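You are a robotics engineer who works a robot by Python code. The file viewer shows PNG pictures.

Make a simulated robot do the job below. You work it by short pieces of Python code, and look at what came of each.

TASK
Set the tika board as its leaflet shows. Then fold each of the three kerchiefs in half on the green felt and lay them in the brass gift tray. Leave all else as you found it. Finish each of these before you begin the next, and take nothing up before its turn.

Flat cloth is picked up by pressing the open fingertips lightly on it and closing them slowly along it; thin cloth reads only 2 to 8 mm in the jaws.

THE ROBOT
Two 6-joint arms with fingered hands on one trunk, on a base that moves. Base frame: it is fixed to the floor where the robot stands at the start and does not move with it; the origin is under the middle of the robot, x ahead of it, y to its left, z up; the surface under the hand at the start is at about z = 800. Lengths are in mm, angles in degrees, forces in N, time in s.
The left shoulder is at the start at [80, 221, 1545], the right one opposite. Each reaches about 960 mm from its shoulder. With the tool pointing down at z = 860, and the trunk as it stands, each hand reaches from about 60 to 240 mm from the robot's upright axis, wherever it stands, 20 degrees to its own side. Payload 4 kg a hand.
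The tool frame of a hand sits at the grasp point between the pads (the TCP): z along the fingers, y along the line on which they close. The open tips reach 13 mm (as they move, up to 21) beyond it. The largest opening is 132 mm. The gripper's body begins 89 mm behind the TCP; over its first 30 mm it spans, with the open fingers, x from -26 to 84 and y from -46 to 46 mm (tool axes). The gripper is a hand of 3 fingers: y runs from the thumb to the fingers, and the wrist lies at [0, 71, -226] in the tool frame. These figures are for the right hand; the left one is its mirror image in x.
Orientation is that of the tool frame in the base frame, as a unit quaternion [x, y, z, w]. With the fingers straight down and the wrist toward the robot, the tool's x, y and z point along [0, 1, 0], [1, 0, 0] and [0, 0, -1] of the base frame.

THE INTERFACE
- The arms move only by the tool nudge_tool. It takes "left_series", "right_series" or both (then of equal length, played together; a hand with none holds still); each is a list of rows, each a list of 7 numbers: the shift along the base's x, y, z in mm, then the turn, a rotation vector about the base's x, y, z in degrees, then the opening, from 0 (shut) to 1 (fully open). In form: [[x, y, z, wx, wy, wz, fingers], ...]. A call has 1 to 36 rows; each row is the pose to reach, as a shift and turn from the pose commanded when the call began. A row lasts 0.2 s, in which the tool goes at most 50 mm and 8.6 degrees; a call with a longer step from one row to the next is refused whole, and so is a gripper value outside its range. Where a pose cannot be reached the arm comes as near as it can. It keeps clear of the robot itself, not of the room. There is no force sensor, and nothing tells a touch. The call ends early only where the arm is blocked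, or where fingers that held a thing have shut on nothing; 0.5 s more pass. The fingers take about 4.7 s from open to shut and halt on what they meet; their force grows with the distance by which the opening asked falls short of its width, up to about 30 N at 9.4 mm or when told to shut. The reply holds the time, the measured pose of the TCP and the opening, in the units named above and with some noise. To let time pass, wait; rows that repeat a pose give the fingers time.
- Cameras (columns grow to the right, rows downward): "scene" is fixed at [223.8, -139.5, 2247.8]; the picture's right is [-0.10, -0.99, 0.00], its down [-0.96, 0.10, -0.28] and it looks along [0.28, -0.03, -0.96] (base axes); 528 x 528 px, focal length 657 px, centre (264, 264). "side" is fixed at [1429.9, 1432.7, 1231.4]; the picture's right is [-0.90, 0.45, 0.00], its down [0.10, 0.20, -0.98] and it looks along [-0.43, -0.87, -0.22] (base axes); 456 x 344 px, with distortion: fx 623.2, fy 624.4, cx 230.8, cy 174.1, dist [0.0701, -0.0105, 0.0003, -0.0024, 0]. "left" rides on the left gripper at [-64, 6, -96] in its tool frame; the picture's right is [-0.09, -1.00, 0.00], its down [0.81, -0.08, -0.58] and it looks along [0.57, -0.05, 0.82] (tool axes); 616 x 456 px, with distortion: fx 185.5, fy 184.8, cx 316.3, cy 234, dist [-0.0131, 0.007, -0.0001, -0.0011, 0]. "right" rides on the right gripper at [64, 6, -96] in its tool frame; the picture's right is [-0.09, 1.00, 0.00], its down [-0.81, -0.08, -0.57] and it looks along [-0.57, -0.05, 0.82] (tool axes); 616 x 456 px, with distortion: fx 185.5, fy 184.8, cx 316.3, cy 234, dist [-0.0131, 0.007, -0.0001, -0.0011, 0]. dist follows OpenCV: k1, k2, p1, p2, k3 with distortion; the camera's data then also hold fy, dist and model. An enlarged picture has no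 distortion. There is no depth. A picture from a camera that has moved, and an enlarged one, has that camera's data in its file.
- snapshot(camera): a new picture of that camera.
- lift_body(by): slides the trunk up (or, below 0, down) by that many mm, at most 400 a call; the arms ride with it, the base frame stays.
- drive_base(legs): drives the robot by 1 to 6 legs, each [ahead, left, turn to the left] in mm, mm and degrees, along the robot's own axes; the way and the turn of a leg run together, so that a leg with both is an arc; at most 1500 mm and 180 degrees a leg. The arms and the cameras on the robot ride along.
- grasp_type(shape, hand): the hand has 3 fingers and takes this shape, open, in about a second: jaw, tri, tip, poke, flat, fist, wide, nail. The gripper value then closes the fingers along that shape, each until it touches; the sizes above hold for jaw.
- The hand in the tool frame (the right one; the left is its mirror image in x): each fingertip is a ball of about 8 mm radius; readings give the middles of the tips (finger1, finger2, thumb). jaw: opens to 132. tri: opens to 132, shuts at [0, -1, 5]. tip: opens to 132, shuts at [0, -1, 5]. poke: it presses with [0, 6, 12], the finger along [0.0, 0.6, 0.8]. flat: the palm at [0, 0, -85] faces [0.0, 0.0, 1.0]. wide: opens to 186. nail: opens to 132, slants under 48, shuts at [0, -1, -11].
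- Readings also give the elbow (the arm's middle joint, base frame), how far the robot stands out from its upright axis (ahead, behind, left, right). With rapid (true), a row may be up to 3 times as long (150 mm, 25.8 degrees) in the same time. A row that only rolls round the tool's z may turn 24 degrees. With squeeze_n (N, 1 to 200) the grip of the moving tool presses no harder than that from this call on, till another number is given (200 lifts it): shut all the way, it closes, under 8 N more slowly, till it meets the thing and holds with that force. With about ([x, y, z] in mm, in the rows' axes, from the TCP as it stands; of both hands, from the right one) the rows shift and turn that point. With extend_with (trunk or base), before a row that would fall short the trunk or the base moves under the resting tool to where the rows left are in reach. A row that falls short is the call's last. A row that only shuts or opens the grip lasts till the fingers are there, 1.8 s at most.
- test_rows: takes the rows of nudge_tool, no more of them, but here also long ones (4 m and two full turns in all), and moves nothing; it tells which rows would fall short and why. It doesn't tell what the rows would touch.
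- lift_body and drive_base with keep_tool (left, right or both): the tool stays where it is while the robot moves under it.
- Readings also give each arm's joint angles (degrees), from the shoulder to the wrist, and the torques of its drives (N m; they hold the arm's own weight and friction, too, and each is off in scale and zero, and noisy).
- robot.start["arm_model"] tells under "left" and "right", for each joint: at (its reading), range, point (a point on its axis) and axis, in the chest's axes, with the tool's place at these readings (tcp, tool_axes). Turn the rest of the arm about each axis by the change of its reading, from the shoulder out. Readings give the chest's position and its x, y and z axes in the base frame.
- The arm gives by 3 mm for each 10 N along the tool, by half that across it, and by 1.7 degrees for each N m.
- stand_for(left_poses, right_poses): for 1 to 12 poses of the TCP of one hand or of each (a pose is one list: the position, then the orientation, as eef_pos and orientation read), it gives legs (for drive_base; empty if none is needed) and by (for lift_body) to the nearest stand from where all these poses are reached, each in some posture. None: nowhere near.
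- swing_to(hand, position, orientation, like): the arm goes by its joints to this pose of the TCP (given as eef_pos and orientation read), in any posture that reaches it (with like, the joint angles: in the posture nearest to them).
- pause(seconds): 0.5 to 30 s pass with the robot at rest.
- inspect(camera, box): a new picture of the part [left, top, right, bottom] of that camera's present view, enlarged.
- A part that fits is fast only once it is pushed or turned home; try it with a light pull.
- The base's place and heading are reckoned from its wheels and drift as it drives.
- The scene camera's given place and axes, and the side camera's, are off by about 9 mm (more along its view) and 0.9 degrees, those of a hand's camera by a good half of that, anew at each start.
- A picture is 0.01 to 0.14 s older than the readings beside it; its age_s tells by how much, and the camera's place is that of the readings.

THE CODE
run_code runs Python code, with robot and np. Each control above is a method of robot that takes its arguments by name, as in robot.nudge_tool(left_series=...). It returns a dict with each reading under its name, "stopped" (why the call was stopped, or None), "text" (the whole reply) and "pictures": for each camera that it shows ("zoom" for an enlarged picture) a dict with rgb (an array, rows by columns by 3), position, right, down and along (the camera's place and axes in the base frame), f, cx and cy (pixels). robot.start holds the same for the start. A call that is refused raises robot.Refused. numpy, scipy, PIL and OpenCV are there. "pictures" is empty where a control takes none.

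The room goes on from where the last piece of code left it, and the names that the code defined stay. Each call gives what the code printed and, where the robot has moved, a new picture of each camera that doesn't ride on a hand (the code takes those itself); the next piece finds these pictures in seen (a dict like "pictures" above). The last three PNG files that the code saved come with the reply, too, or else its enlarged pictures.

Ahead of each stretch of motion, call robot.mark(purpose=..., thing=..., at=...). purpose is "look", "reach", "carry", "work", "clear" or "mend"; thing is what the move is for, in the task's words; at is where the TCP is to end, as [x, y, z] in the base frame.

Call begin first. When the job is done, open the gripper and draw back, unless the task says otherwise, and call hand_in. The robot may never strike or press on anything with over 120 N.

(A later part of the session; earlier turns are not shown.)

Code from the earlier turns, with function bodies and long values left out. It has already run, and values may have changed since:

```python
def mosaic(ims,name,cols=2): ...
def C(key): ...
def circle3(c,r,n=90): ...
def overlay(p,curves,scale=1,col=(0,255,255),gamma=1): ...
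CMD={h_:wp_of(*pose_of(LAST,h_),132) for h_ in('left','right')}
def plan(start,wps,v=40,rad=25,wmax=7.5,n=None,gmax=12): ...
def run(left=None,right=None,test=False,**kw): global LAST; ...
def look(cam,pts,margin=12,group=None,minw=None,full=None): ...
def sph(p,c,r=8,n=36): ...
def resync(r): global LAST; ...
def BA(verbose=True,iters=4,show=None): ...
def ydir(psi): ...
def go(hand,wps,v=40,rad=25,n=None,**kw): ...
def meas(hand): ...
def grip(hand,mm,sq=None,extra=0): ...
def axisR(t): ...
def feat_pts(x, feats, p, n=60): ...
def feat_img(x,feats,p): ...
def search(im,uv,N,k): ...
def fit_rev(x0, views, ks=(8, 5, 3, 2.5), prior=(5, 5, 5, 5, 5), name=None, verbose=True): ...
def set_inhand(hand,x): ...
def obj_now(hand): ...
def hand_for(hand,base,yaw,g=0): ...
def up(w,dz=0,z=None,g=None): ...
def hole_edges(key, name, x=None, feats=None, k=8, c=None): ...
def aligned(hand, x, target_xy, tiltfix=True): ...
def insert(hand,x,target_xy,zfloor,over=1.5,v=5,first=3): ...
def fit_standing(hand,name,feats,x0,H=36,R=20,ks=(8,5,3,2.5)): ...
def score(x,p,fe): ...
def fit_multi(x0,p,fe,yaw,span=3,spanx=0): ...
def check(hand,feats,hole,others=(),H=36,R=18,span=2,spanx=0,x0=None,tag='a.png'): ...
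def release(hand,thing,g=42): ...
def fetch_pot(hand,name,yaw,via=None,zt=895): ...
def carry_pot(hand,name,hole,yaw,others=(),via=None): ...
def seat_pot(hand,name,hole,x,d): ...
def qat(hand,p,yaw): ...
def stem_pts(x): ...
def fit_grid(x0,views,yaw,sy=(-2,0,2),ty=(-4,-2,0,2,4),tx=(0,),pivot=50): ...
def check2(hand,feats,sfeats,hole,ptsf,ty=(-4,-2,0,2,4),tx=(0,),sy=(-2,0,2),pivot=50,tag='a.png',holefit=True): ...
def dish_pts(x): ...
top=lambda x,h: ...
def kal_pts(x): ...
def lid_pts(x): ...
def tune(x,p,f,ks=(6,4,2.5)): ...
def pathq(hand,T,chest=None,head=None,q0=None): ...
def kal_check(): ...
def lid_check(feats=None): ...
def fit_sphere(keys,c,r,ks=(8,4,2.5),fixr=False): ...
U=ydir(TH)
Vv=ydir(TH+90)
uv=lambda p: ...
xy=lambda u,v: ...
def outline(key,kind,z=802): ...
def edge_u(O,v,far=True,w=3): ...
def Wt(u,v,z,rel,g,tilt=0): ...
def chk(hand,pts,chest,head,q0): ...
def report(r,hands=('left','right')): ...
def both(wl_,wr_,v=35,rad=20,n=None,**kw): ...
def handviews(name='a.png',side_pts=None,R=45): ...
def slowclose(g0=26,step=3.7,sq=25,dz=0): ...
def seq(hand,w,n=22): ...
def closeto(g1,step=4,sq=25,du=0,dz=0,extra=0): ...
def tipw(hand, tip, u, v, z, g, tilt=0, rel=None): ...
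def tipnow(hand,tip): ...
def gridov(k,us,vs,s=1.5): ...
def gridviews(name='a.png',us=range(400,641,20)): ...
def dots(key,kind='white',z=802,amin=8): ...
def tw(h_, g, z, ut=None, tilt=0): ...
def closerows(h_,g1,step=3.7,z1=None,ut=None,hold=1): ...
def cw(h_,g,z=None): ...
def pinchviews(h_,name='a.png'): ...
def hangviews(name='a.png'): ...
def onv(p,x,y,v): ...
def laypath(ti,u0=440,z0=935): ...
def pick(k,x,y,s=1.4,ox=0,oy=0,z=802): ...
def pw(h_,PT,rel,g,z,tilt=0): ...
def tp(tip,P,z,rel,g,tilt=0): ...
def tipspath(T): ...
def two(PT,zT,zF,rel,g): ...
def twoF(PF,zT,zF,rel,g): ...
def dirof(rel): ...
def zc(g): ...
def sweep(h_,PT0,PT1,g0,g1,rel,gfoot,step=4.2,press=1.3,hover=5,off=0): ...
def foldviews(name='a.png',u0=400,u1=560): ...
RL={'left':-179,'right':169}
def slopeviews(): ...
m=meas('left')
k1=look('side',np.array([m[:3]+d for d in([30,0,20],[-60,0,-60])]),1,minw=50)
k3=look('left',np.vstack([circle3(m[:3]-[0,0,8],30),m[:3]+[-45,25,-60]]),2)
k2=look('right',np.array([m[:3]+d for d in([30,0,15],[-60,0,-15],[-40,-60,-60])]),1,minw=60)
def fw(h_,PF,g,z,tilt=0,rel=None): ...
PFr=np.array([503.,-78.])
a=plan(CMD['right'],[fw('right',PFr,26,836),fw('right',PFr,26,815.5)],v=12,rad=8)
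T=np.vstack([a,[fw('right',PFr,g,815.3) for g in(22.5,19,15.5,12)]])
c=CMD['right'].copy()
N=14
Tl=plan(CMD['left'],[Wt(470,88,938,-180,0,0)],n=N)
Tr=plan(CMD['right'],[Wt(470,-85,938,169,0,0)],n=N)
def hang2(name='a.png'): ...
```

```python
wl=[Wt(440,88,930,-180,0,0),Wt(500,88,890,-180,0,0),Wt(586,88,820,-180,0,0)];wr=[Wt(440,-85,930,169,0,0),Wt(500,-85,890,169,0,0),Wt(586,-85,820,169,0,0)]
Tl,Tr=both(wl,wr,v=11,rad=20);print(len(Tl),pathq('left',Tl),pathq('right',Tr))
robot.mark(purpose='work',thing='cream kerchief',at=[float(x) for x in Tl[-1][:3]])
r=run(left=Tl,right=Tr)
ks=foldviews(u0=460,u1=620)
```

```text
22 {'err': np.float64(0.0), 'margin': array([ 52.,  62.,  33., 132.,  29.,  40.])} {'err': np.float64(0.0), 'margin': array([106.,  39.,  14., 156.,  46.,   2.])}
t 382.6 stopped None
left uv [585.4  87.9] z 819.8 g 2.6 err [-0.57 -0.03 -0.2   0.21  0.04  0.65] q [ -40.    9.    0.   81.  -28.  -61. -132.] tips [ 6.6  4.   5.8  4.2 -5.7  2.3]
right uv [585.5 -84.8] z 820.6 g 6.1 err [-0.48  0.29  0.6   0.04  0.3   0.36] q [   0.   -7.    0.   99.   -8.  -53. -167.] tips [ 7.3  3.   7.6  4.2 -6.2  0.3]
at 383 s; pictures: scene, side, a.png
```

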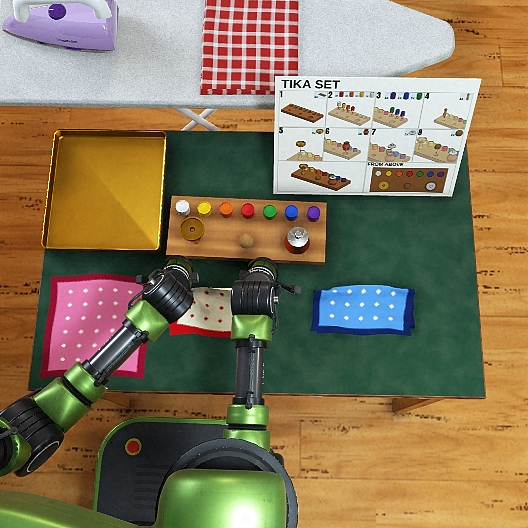

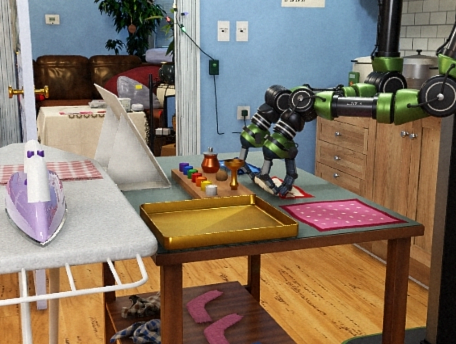

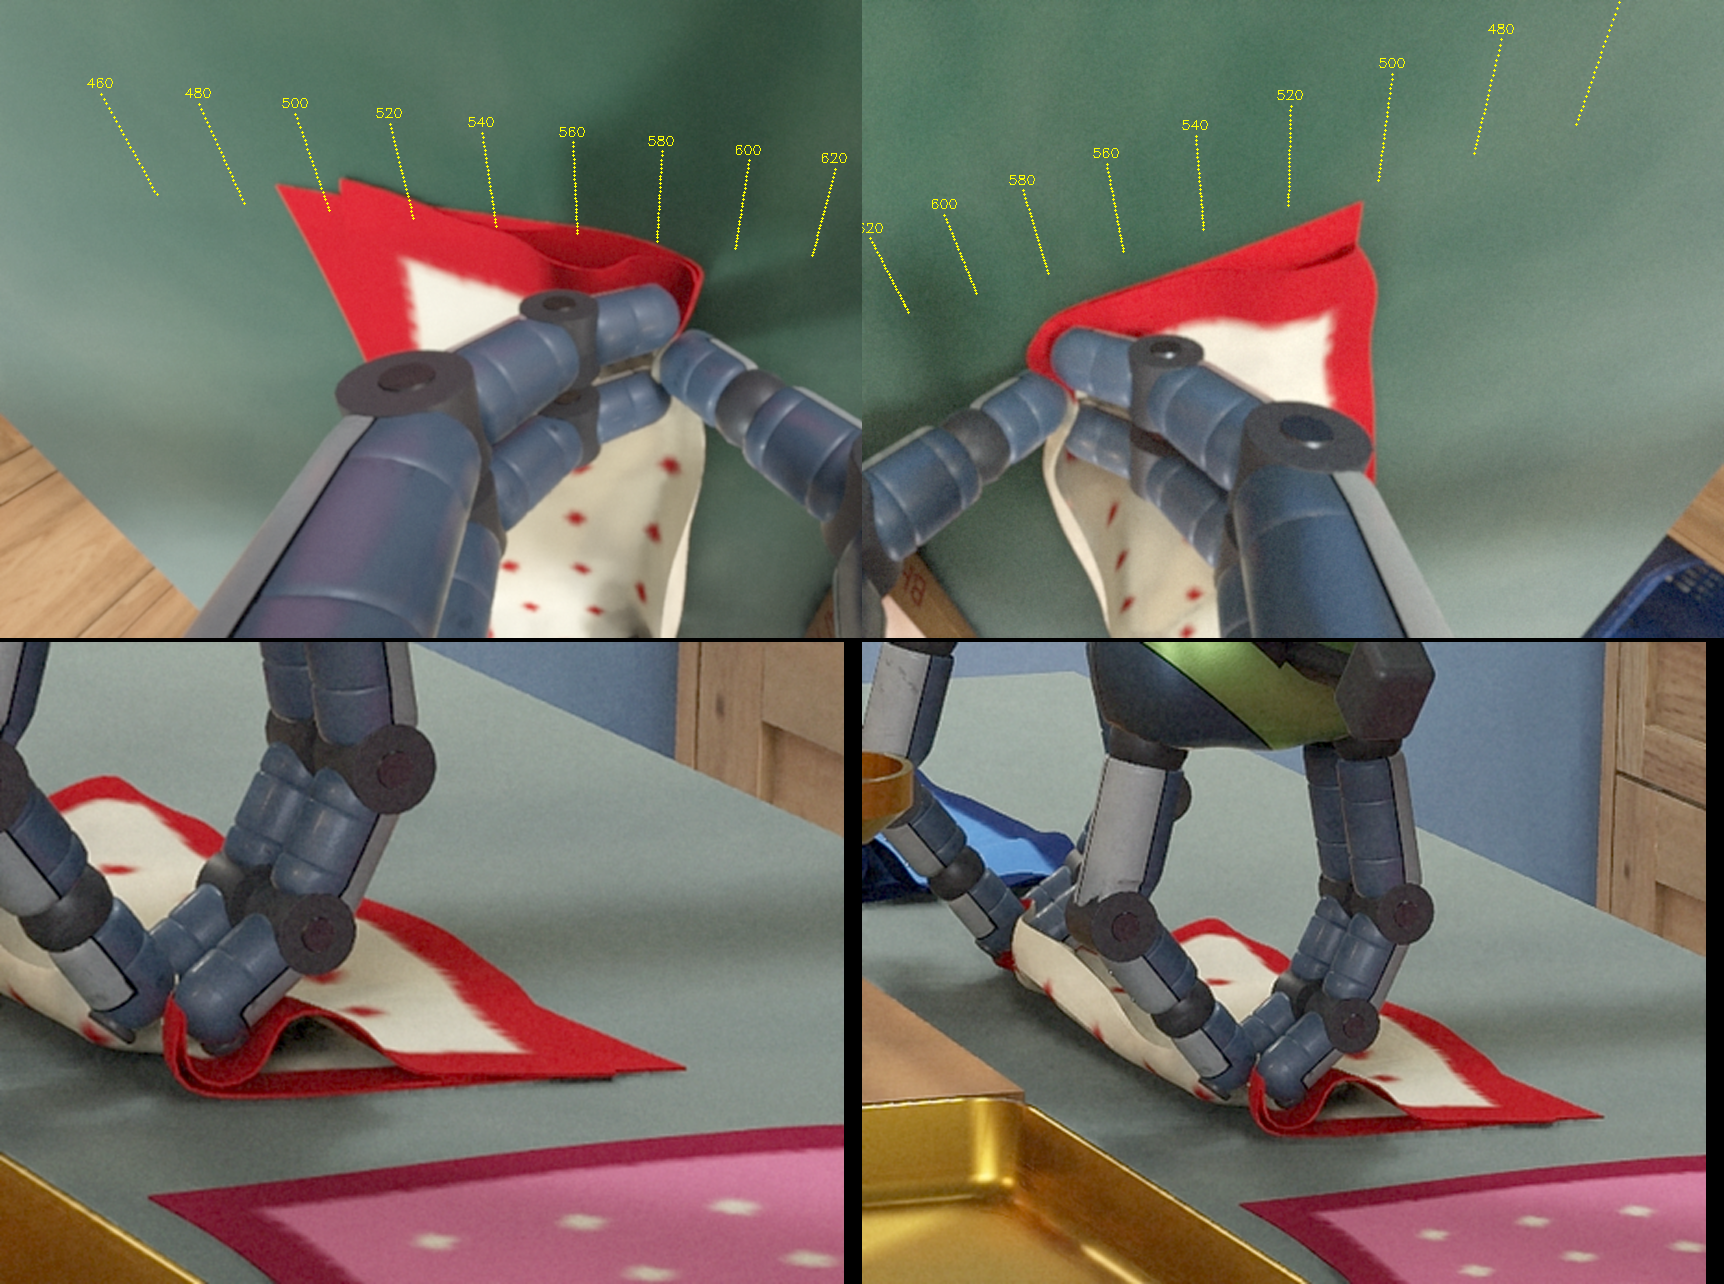

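```python
k1=look('side',np.array([[*xy(u,113),z] for u in(485,540) for z in(798,815)]),1,minw=30)
k2=look('left',np.array([[*xy(u,v),802] for u in(480,540) for v in(125,90)]),2,minw=50)
k3=look('right',np.array([[*xy(u,v),802] for u in(480,540) for v in(-125,-80)]),2,minw=50)
k4=look('scene',np.array([[*xy(u,v),802] for u in(470,600) for v in(125,-120)]),2)
mosaic([overlay(C(k1),[],1.85,gamma=.55),overlay(C(k2),[],1.37,gamma=.8),overlay(C(k3),[],1.37,gamma=.8),overlay(C(k4),[],1.2,gamma=.8)],'a.png')
print(pick(ks[0],276,185),pick(ks[0],343,178),pick(ks[1],1362,201,ox=862))
```

```text
[489.5 118.8] [505.9 121.8] [ 503.1 -108.2]
at 383 s; pictures: a.png
```

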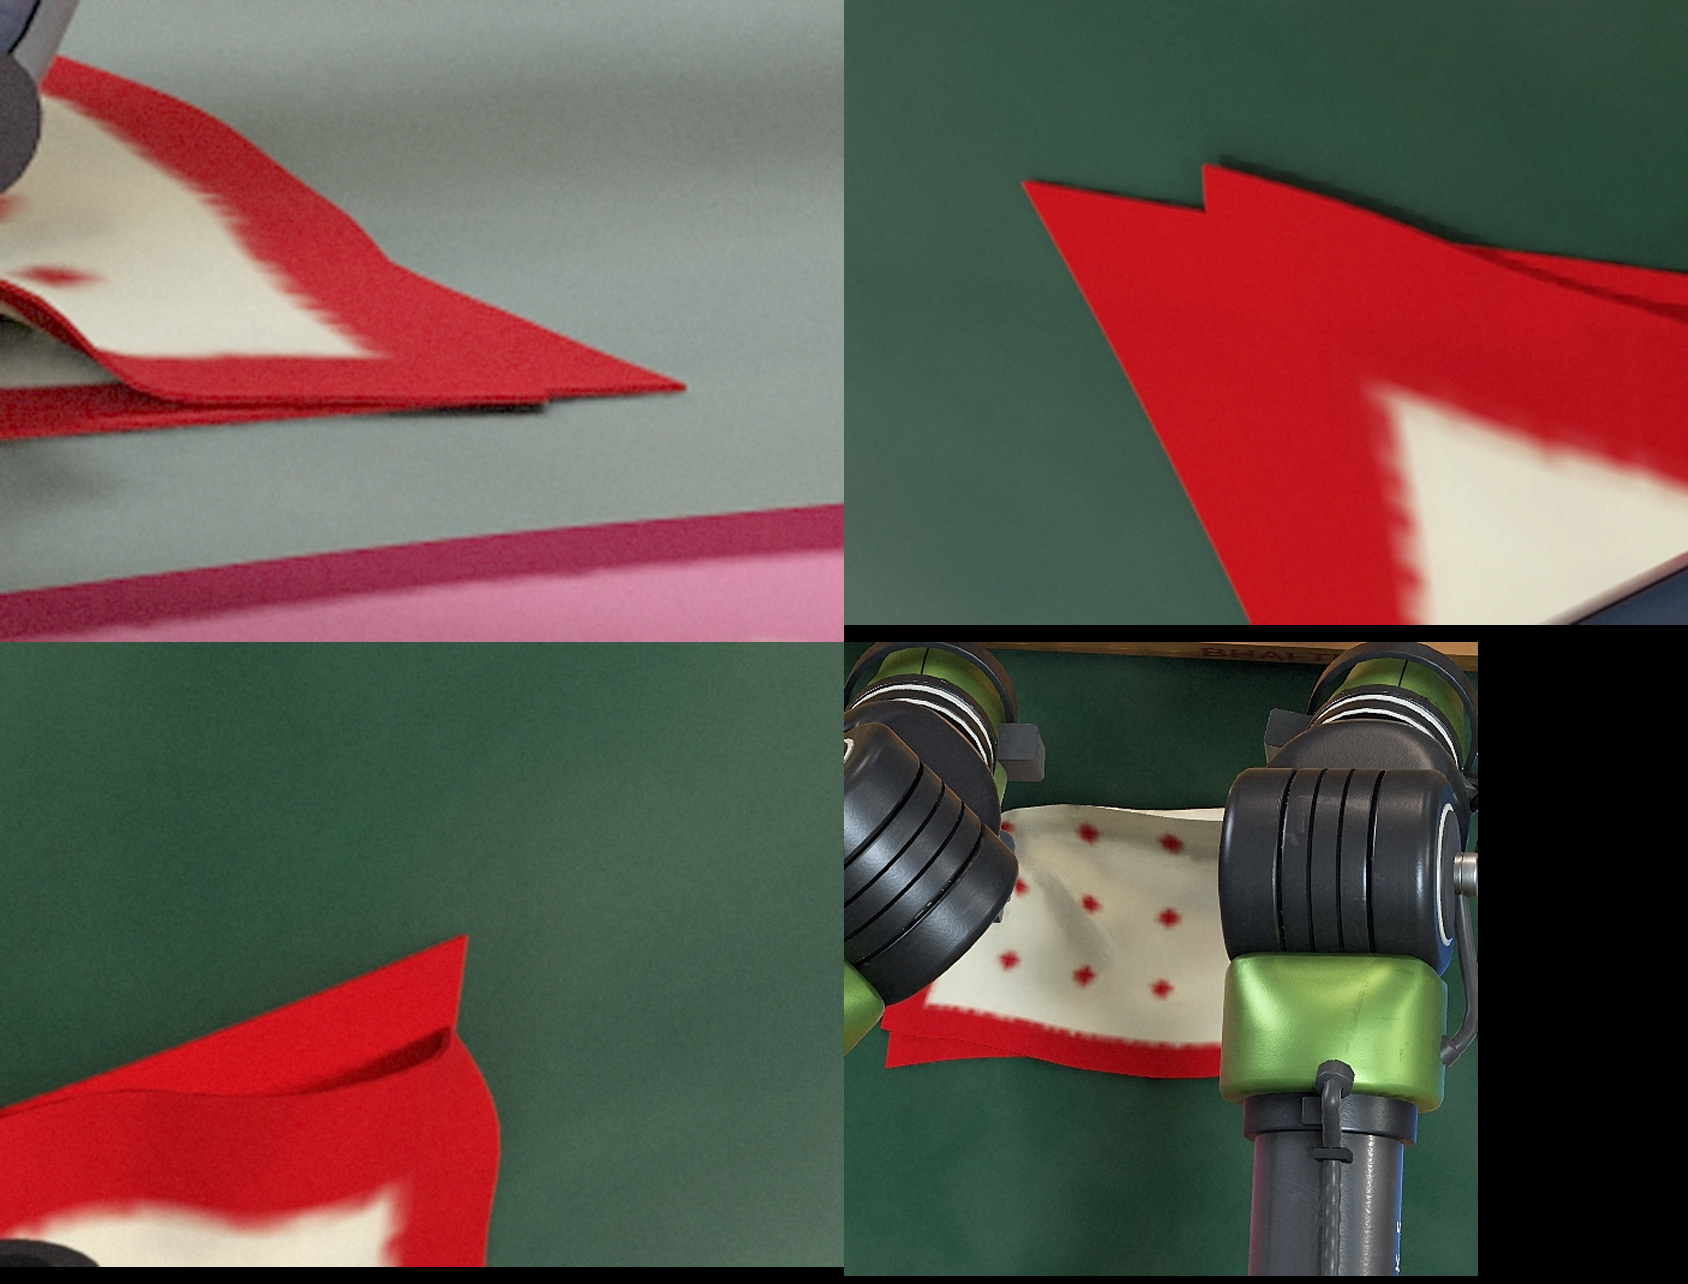

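```python
T={}
for h_ in CMD:
    c=CMD[h_];a=np.array([up(c,dz,g=g) for g,dz in((10,0),(15,0),(20,1),(25,3))]);T[h_]=np.vstack([a,plan(a[-1],[up(c,z=862,g=55)],n=6)])
robot.mark(purpose='clear',thing='cream kerchief',at=[float(x) for x in T['left'][-1][:3]])
r=run(**T,squeeze_n=10)
ks=foldviews(u0=470,u1=630)
```

```text
t 385.9 stopped None
left uv [585.8  87.4] z 861.4 g 54.1 err [-0.27 -0.53 -0.6   0.05  0.04  0.65] q [ -40.    9.    0.   88.  -27.  -67. -135.] tips [ 35.1   4.5  34.8   5.  -35.9   3.5]
right uv [585.7 -85.4] z 862.8 g 53.9 err [-0.38 -0.31  0.8   0.04  0.28  0.2 ] q [   0.   -7.    0.  106.   -7.  -60. -169.] tips [ 34.8   4.7  35.3   5.  -36.1   4. ]
at 386 s; pictures: scene, side, a.png
```

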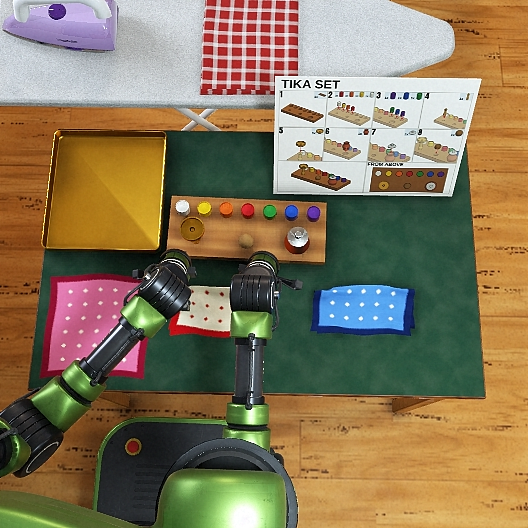

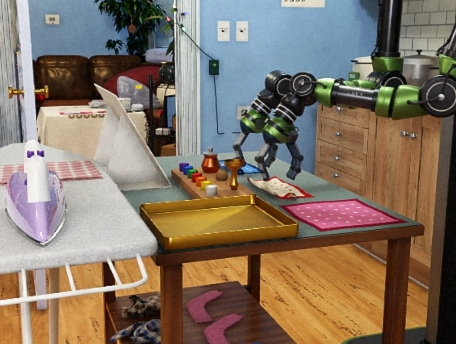

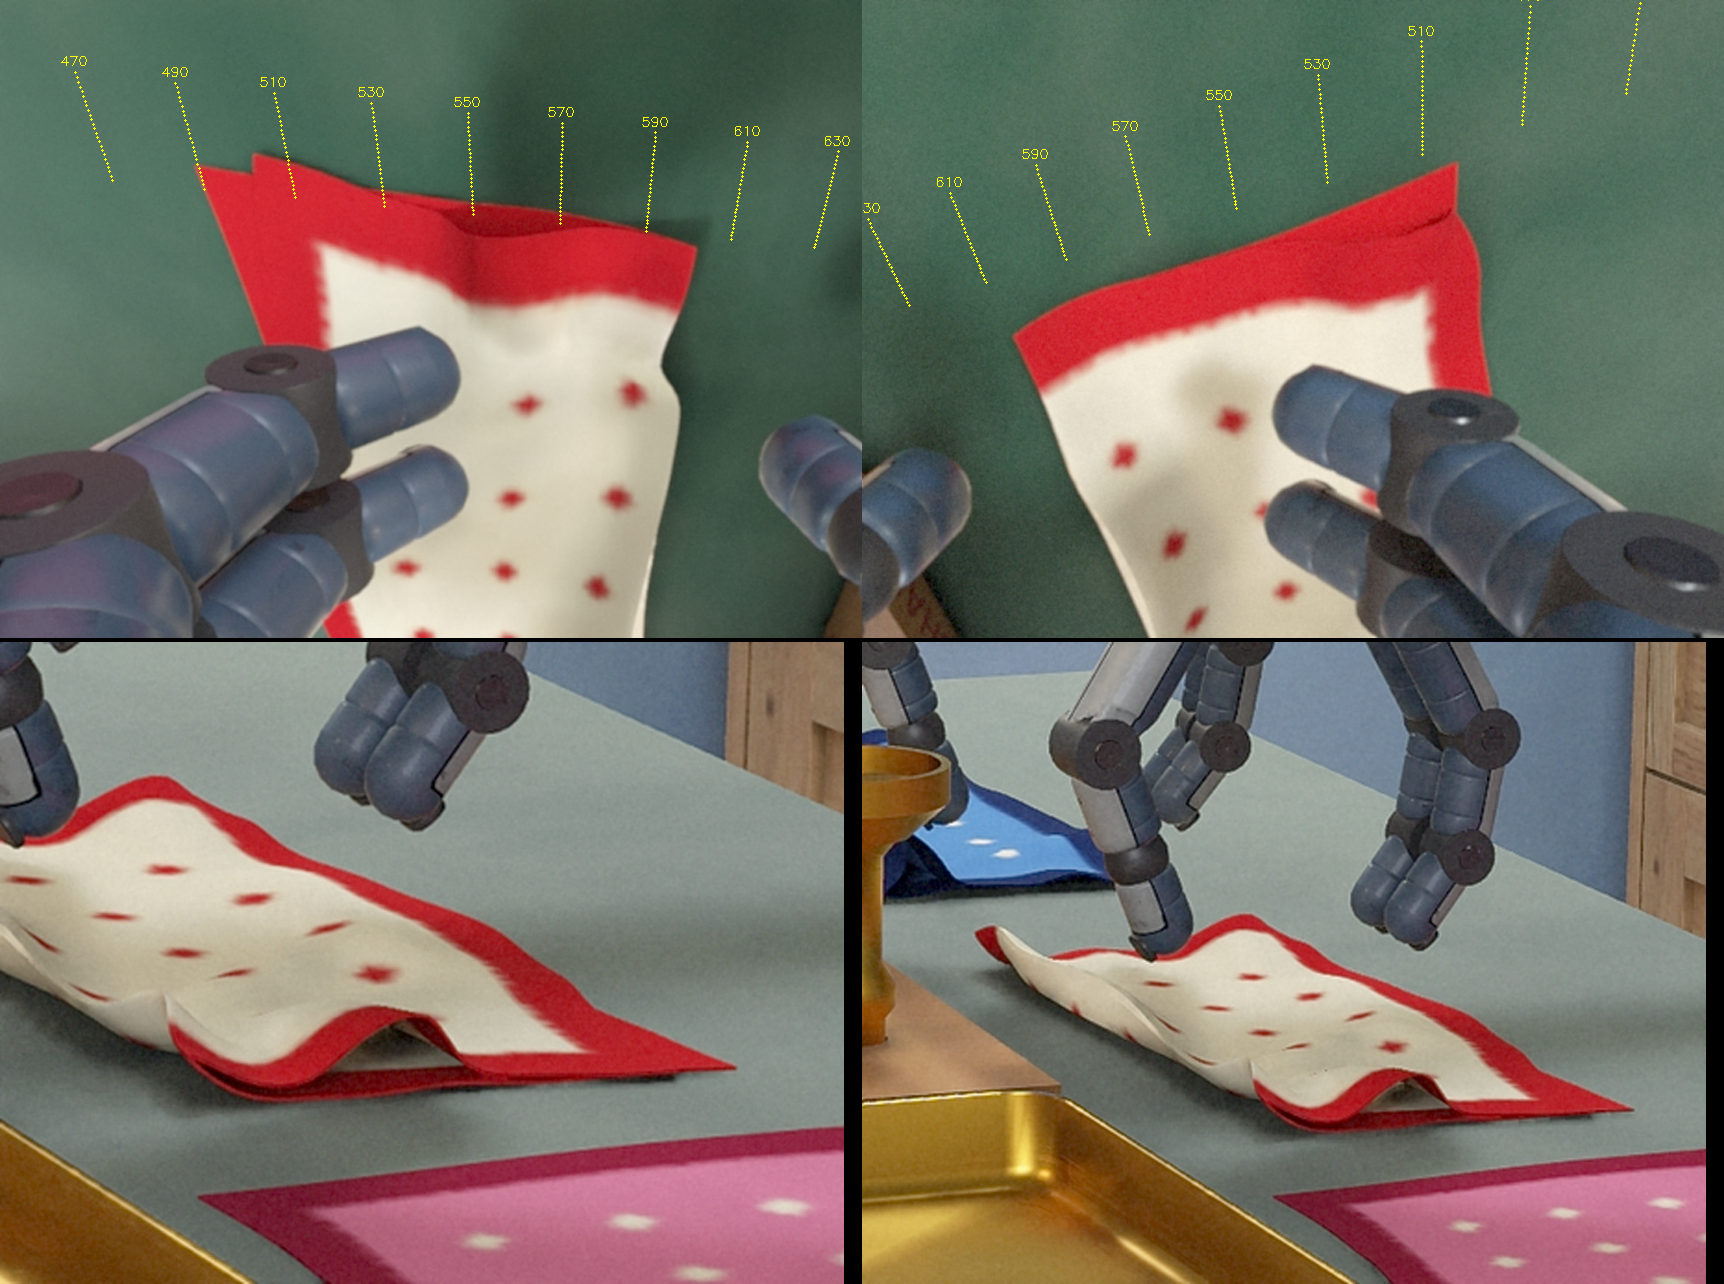

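```python
RL={'left':-168,'right':173};P0={'left':np.array([614.,375.]),'right':np.array([615.,196.])}
W_={h_:[up(two(P0[h_]-[10,0],868,868,RL[h_],120)),two(P0[h_],826,827,RL[h_],132)] for h_ in CMD}
Tl,Tr=both(W_['left'],W_['right'],v=26,rad=35,n=17)
print(len(Tl),pathq('left',Tl),pathq('right',Tr),np.abs(np.diff(Tl[:,6])).max(),np.linalg.norm(Tl[:,:2]-Tr[:,:2],axis=1).min())
robot.mark(purpose='reach',thing='pink kerchief',at=[float(x) for x in up(Tl[-1],z=812)[:3]])
r=run(left=Tl,right=Tr,squeeze_n=25)
VB={'left':375,'right':196}
ks=gridviews('a.png',us=range(440,661,20))
for k,h_ in zip(ks,('left','right')):
    O=outline(k,'pink');s=1 if h_=='left' else -1
    print(h_,'corner',O[np.argmax(O[:,0]+s*O[:,1])].round(1),[(v,O[np.abs(O[:,1]-v)<2,0].max().round(1)) for v in (VB[h_]+s*15,VB[h_]+s*8)])
```

```text
17 {'err': np.float64(0.0), 'margin': array([ 67.,  52.,  34., 137.,  48.,  13.])} {'err': np.float64(0.0), 'margin': array([ 63.,  58.,  41., 132.,  42.,   4.])} 7.279919035137453 154.28569524393126
t 390.4 stopped None
left uv [540.2 359.6] z 831.0 g 131.8 err [-0.44  0.22 -0.06  0.13 -0.22  0.15] q [  -5.  -14.    0.  107.  -13.  -56. -158.] tips [ 74.4   5.2  73.6   4.9 -75.7   3.9]
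right uv [540.1 204.8] z 831.4 g 131.9 err [-0.56 -0.26  0.34  0.05  0.01  0.17] q [ -44.    3.    0.   90.  -32.  -69. -124.] tips [ 73.7   5.2  73.8   5.2 -76.    4.4]
left corner [619.3 399.5] [(390, np.float64(620.4)), (383, np.float64(621.0))]
right corner [622.6 172.2] [(181, np.float64(622.9)), (188, np.float64(622.6))]
at 390 s; pictures: scene, side, a.png
```

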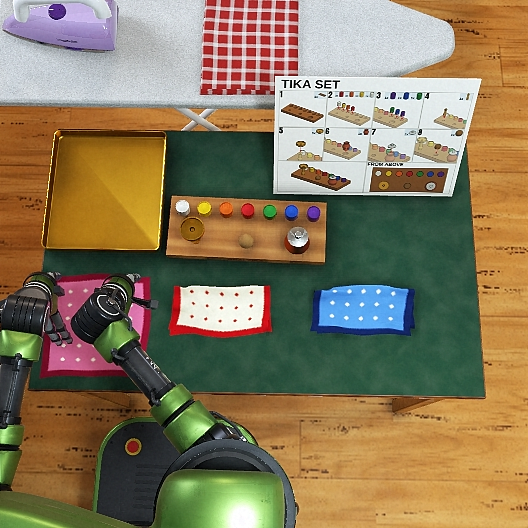

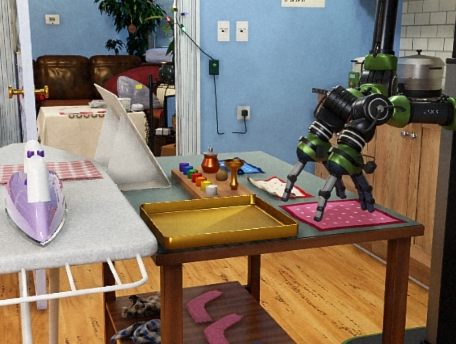

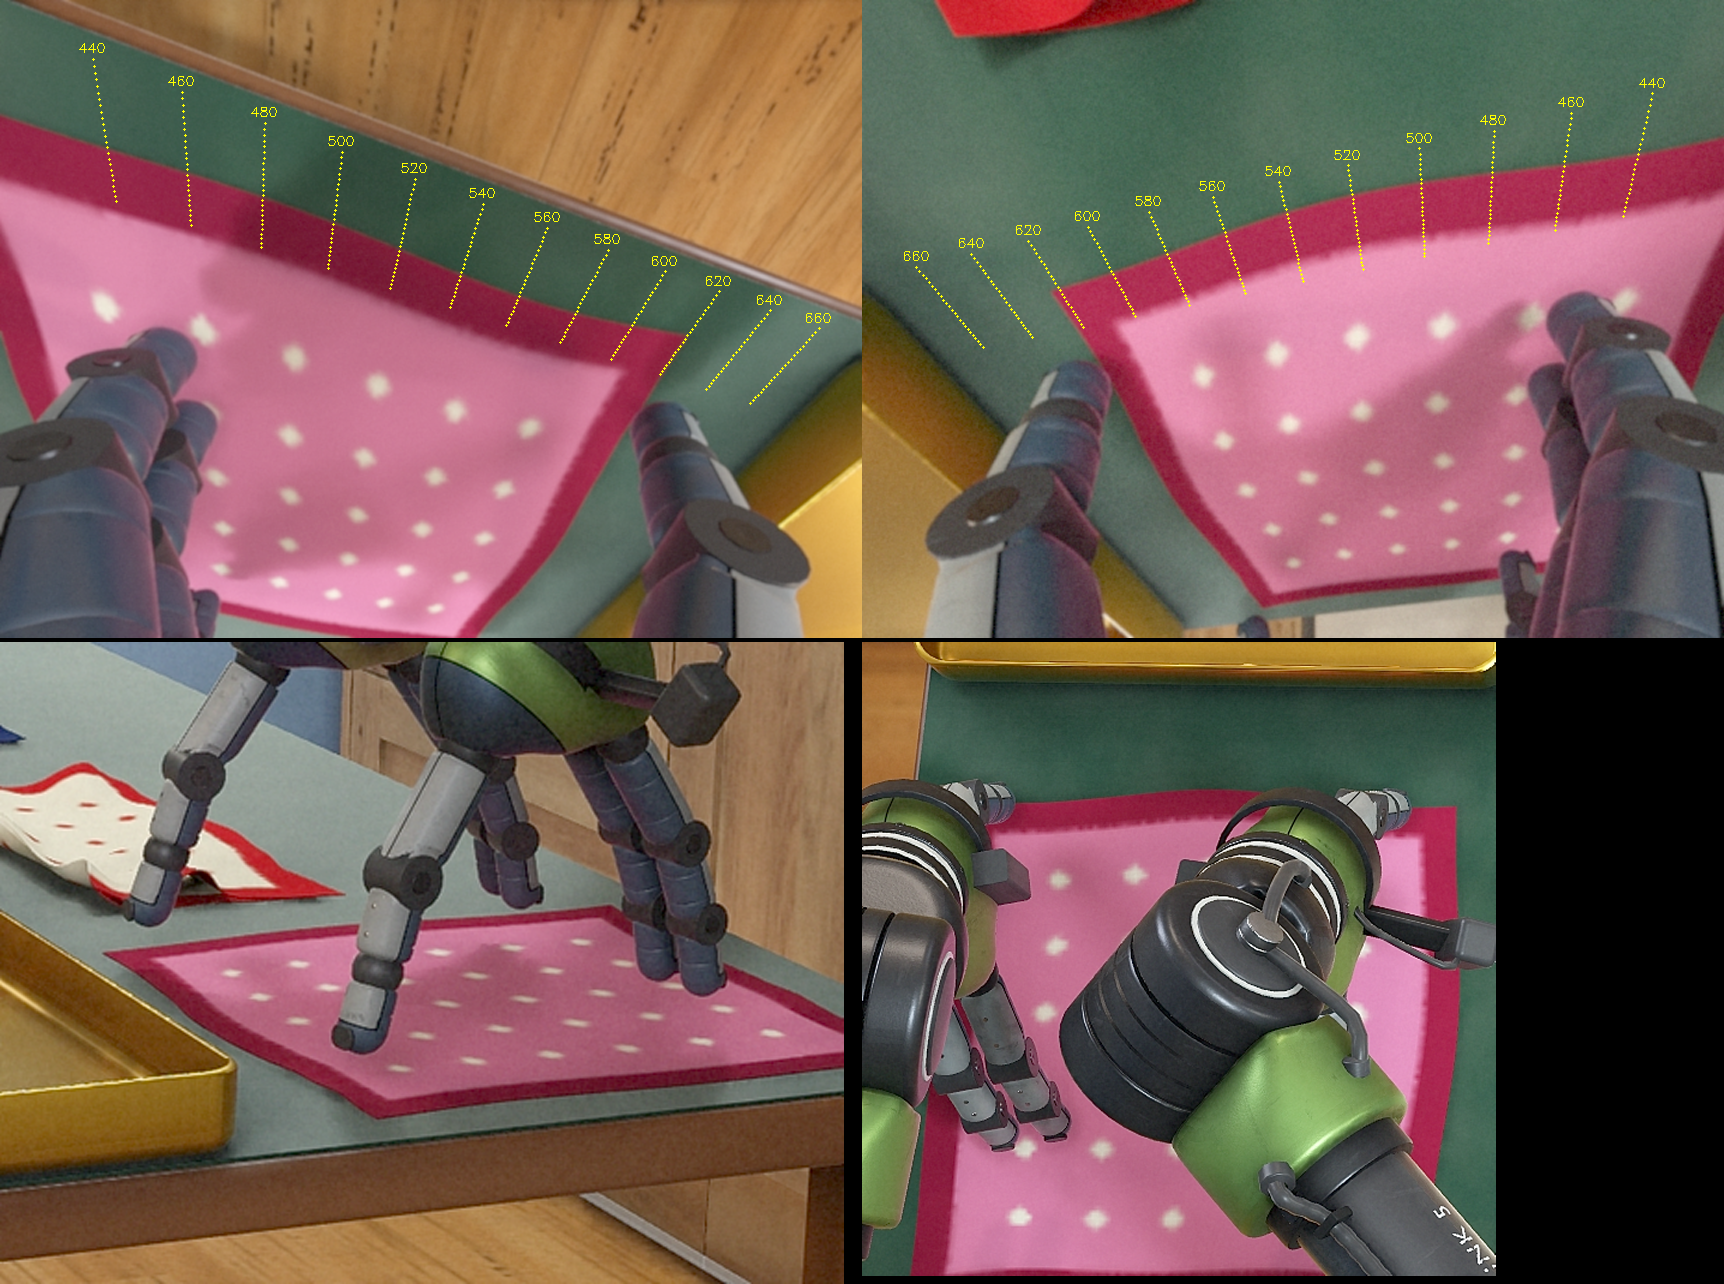

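```python
P0={'left':np.array([614.5,375.]),'right':np.array([616.,196.])}
zT={'left':806.1,'right':805.9};zF={'left':806.7,'right':806.6}
PF={h_:P0[h_]-dirof(RL[h_])*149 for h_ in CMD}
T={}
for h_ in CMD:
    a=plan(CMD[h_],[twoF(PF[h_],zT[h_],zF[h_],RL[h_],132)],n=5)
    T[h_]=np.vstack([a,[twoF(PF[h_],zT[h_],zF[h_],RL[h_],g) for g in np.linspace(132,101,10)]])
r=run(**T,squeeze_n=25);print([tipnow(h_,t_).round(1) for h_ in CMD for t_ in 'TF'])
ks=gridviews('a.png',us=range(440,641,20))
```

```text
t 394.1 stopped None
left uv [526.3 355.7] z 813.3 g 105.2 err [ 0.2  -0.49  2.34  0.13 -0.29 -0.09] q [  -6.  -16.    0.  106.  -15.  -53. -156.] tips [ 60.3   4.5  59.1   4.8 -64.2   3.5]
right uv [525.7 207. ] z 813.1 g 101.0 err [-0.5  -0.01  2.29  0.05 -0.02 -0.04] q [ -46.    2.    0.   88.  -33.  -67. -121.] tips [ 59.6   4.9  58.8   4.5 -61.3   4.6]
[array([589.1, 369. , 809.1]), array([467.9, 343.3, 809.3]), array([586.6, 199.9, 807.7]), array([466.9, 214.2, 809.2])]
at 394 s; pictures: scene, side, a.png
```

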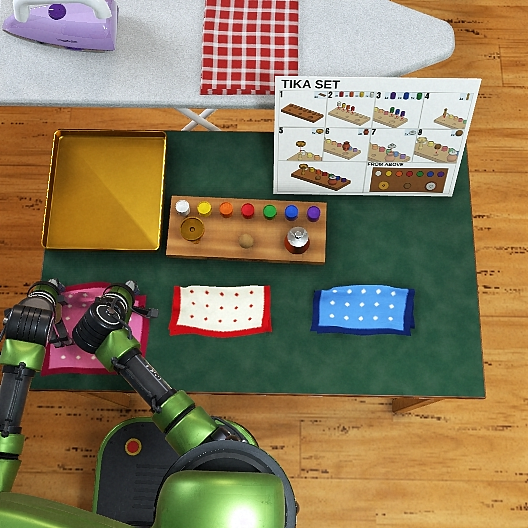

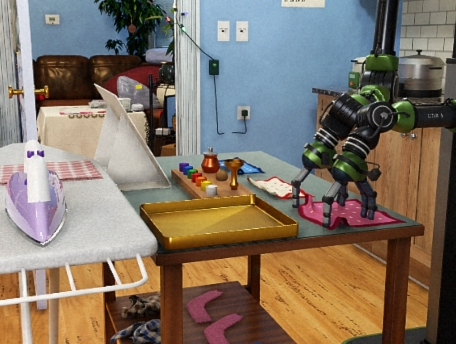

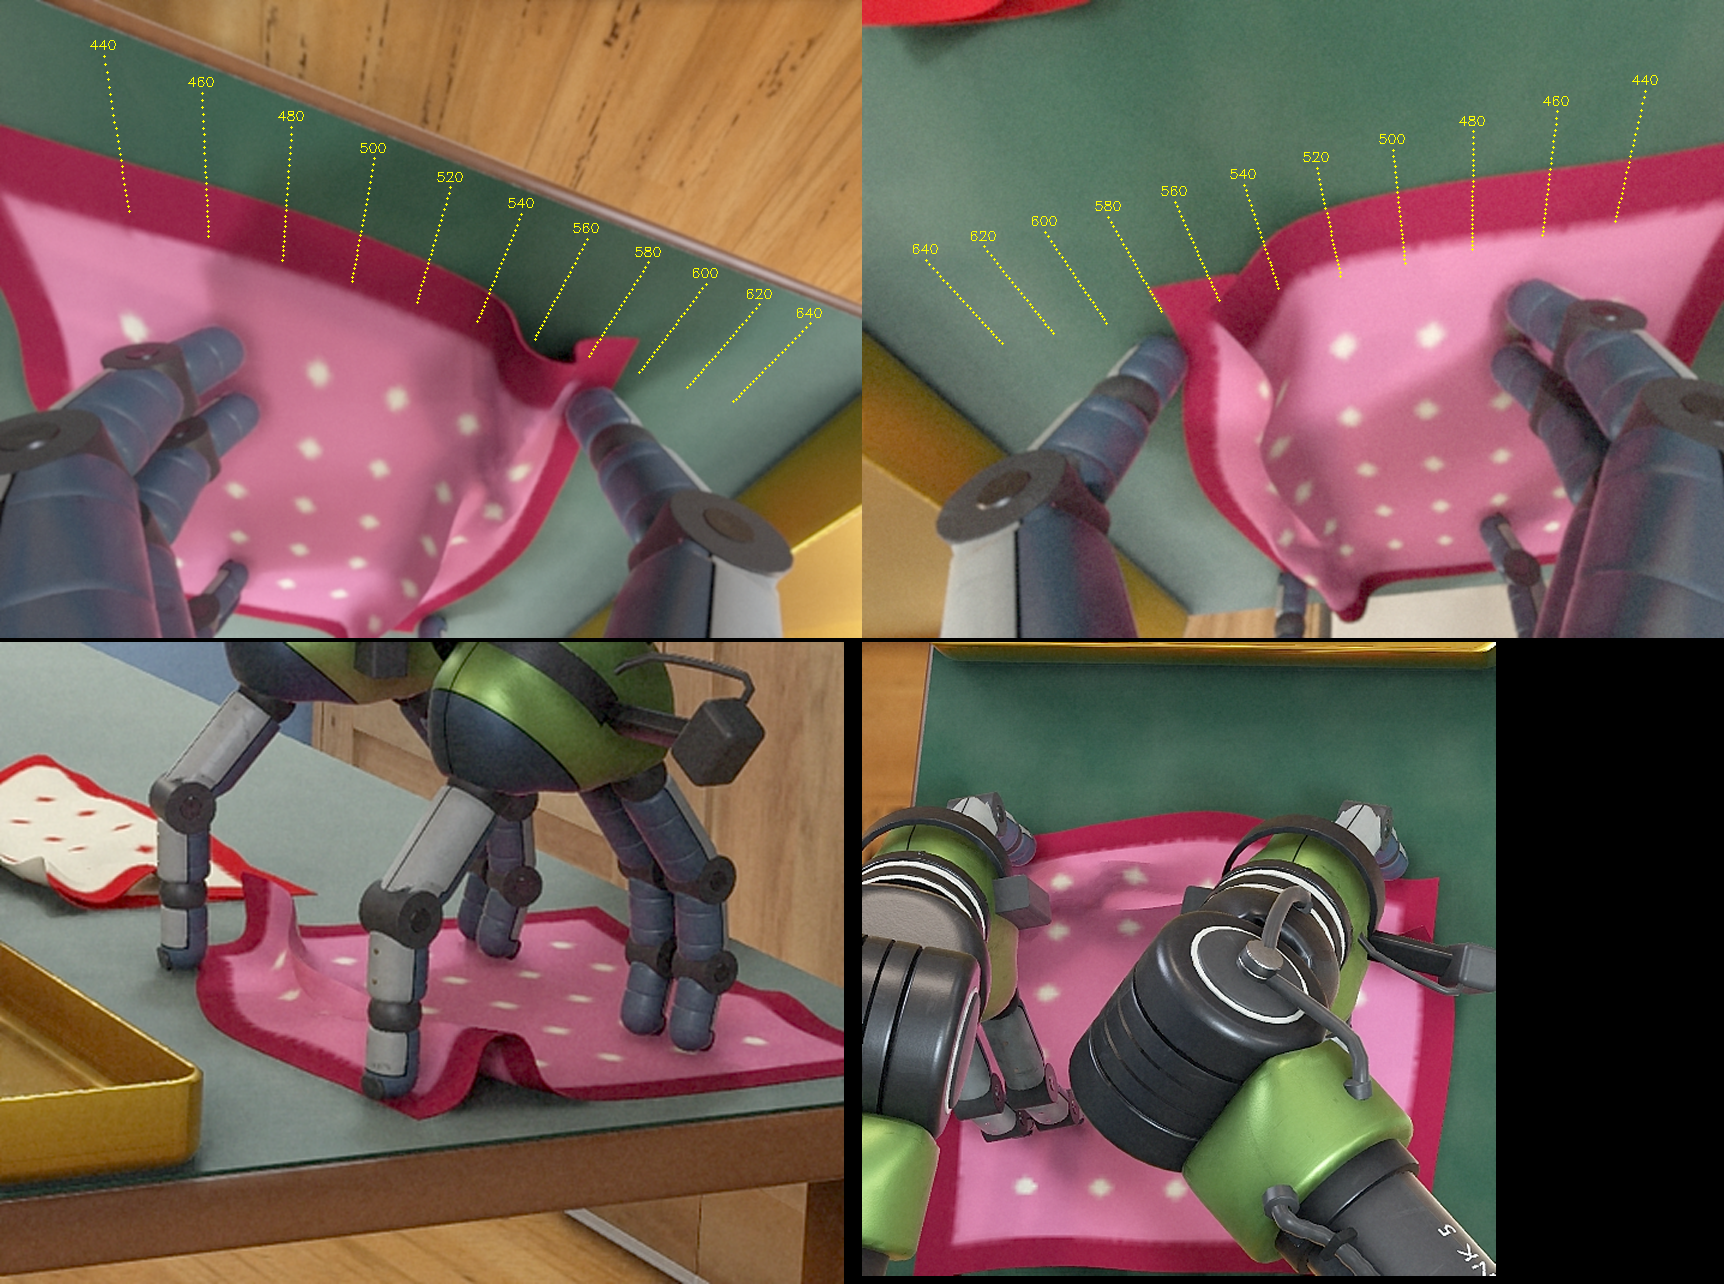

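```python
p=C(ks[2])
for n,(x,y),v in(('L corner',(418,1118),394),('L crest',(500,1032),394),('L nearfoot',(560,1095),398),('R crest',(246,874),178)):
    print(n,onv(p,x/1.85,(y-642)/1.85,v))
print(pick(ks[0],638,338),pick(ks[1],1150,287,ox=862),pick(ks[1],1185,390,ox=862))
k1=look('right',np.array([[*xy(u,v),z] for u in(520,600) for v in(165,240) for z in(800,835)]),2)
k2=look('left',np.array([[*xy(u,v),z] for u in(520,600) for v in(170,230) for z in(800,840)]),1,minw=60)
k3=look('side',np.array([[*xy(u,v),z] for u in(520,600) for v in(170,220) for z in(800,840)]),1,minw=50)
ln=[np.array([[*xy(u,198),z] for z in np.linspace(801,831,4)]) for u in(540,550,560,570)]
mosaic([gridov(k1,range(520,601,10),(150,168),1.37),overlay(C(k2),ln,1.37,gamma=.7)[::-1],overlay(C(k3),ln,1.85,gamma=.65)],'a.png')
```

```text
L corner [593.  394.  802.5]
L crest [563.9 394.  829.3]
L nearfoot [542.6 398.  806.7]
R crest [551.  178.  829.6]
[591.7 395.1] [579.3 177.4] [587.8 218.6]
at 394 s; pictures: a.png
```

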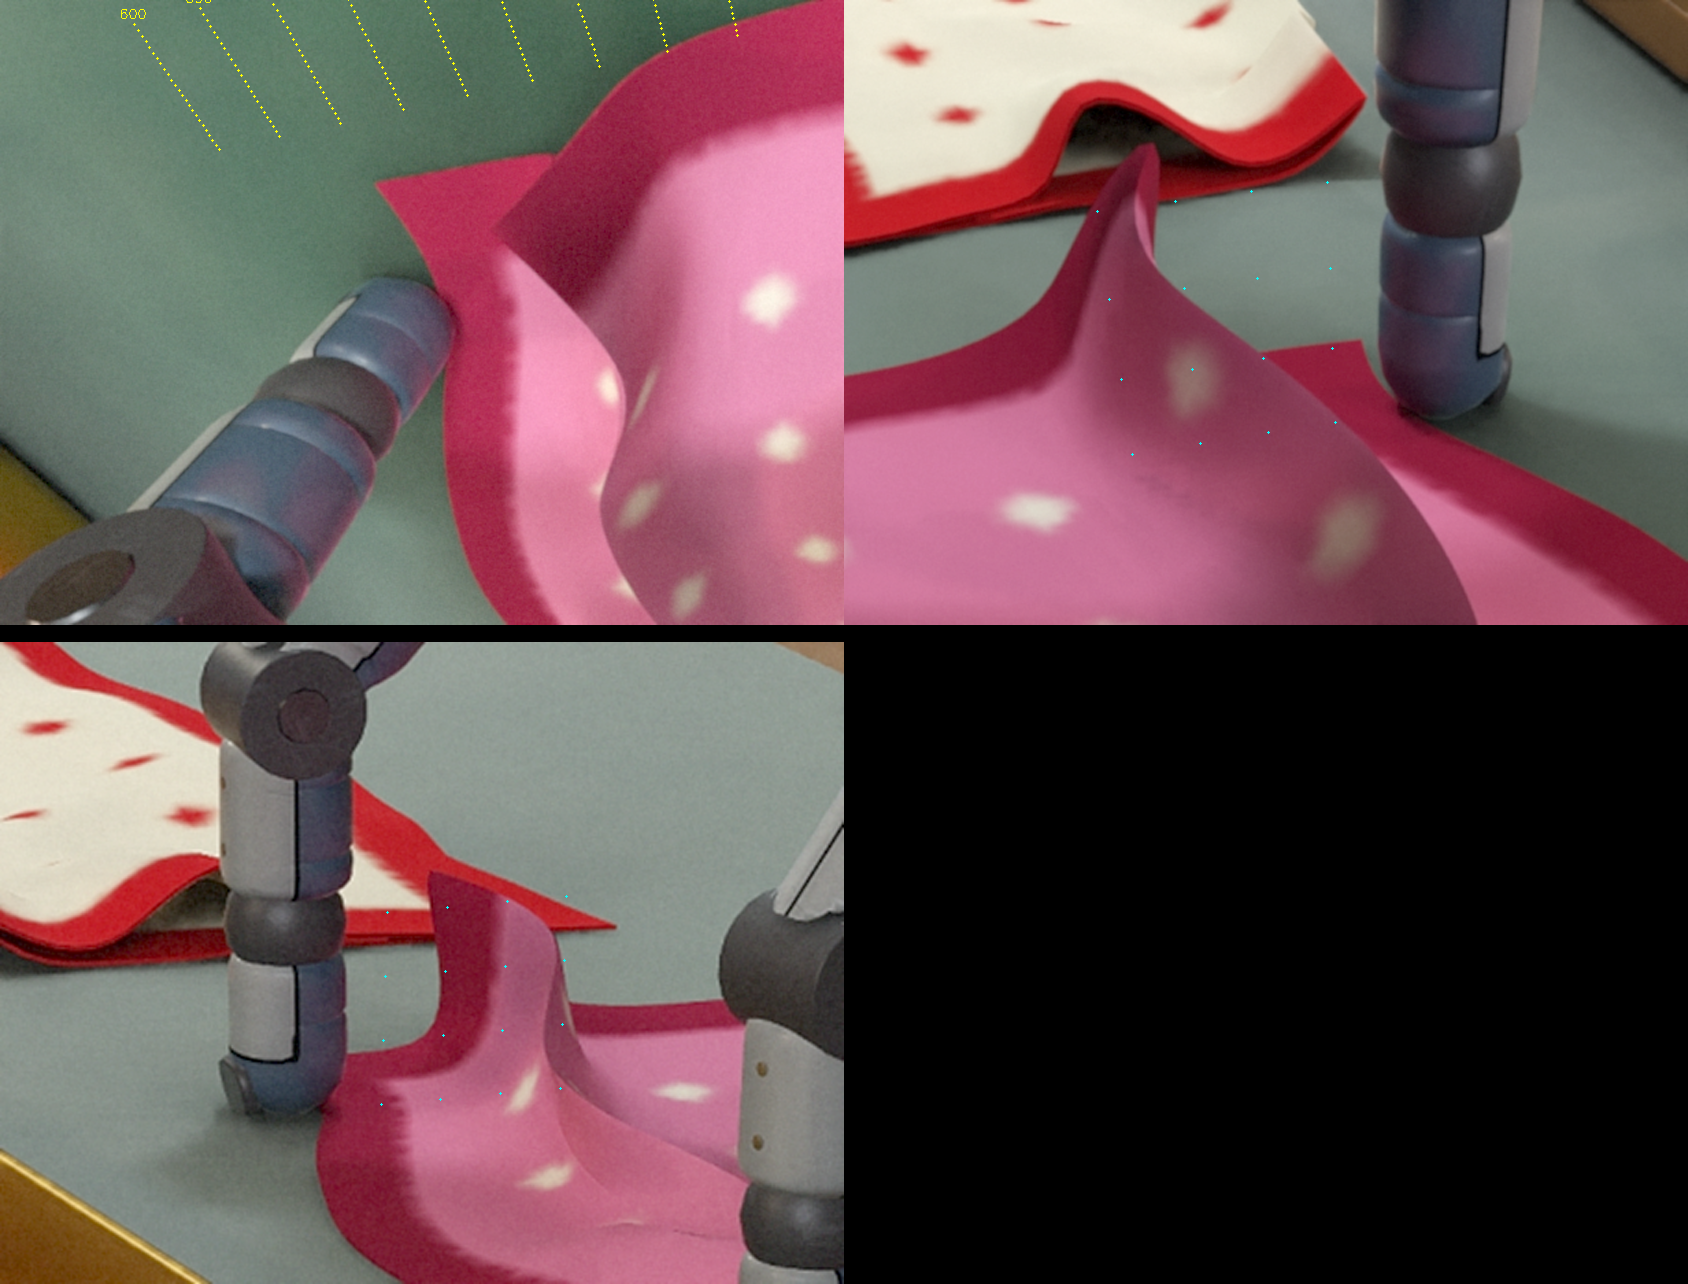

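```python
PA={'left':np.array([586.5,369.]),'right':np.array([577.5,201.])};PB={'left':np.array([571.,368.]),'right':np.array([558.,202.])}
T={}
for h_ in CMD:
    P=tipnow(h_,'T')[:2]
    a=np.array([two(P,812,814,RL[h_],106),two(P*.6+PA[h_]*.4,815,818,RL[h_],111.5),two(PA[h_],815,818,RL[h_],117),two(PA[h_],813,817,RL[h_],122.5),two(PA[h_],808.5,814,RL[h_],128),two(PA[h_],zT[h_],812,RL[h_],128),two(PA[h_],zT[h_],812,RL[h_],128)])
    T[h_]=np.vstack([a,plan(a[-1],[two(PB[h_],zT[h_],812,RL[h_],128)],n=8)])
r=run(**T,squeeze_n=25);print([tipnow(h_,t_).round(1) for h_ in CMD for t_ in 'TF'])
ks=gridviews('a.png',us=range(480,621,20))
```

```text
t 397.8 stopped None
left uv [501.4 352.2] z 815.7 g 127.5 err [ 1.48 -0.85  2.08 -0.11 -0.19 -0.26] q [  -7.  -18.    0.  108.  -14.  -55. -156.] tips [ 71.9   5.1  72.6   5.7 -73.3   3.5]
right uv [487.  210.9] z 815.6 g 128.4 err [ 1.19 -0.14  2.08  0.05  0.12 -0.33] q [ -50.   -1.    0.   92.  -32.  -71. -119.] tips [ 72.5   5.8  71.5   5.7 -72.9   4.3]
[array([573. , 367.2, 809.1]), array([430.6, 337.1, 813.4]), array([559.1, 202.1, 808.2]), array([415.4, 219.6, 813. ])]
at 398 s; pictures: scene, side, a.png
```

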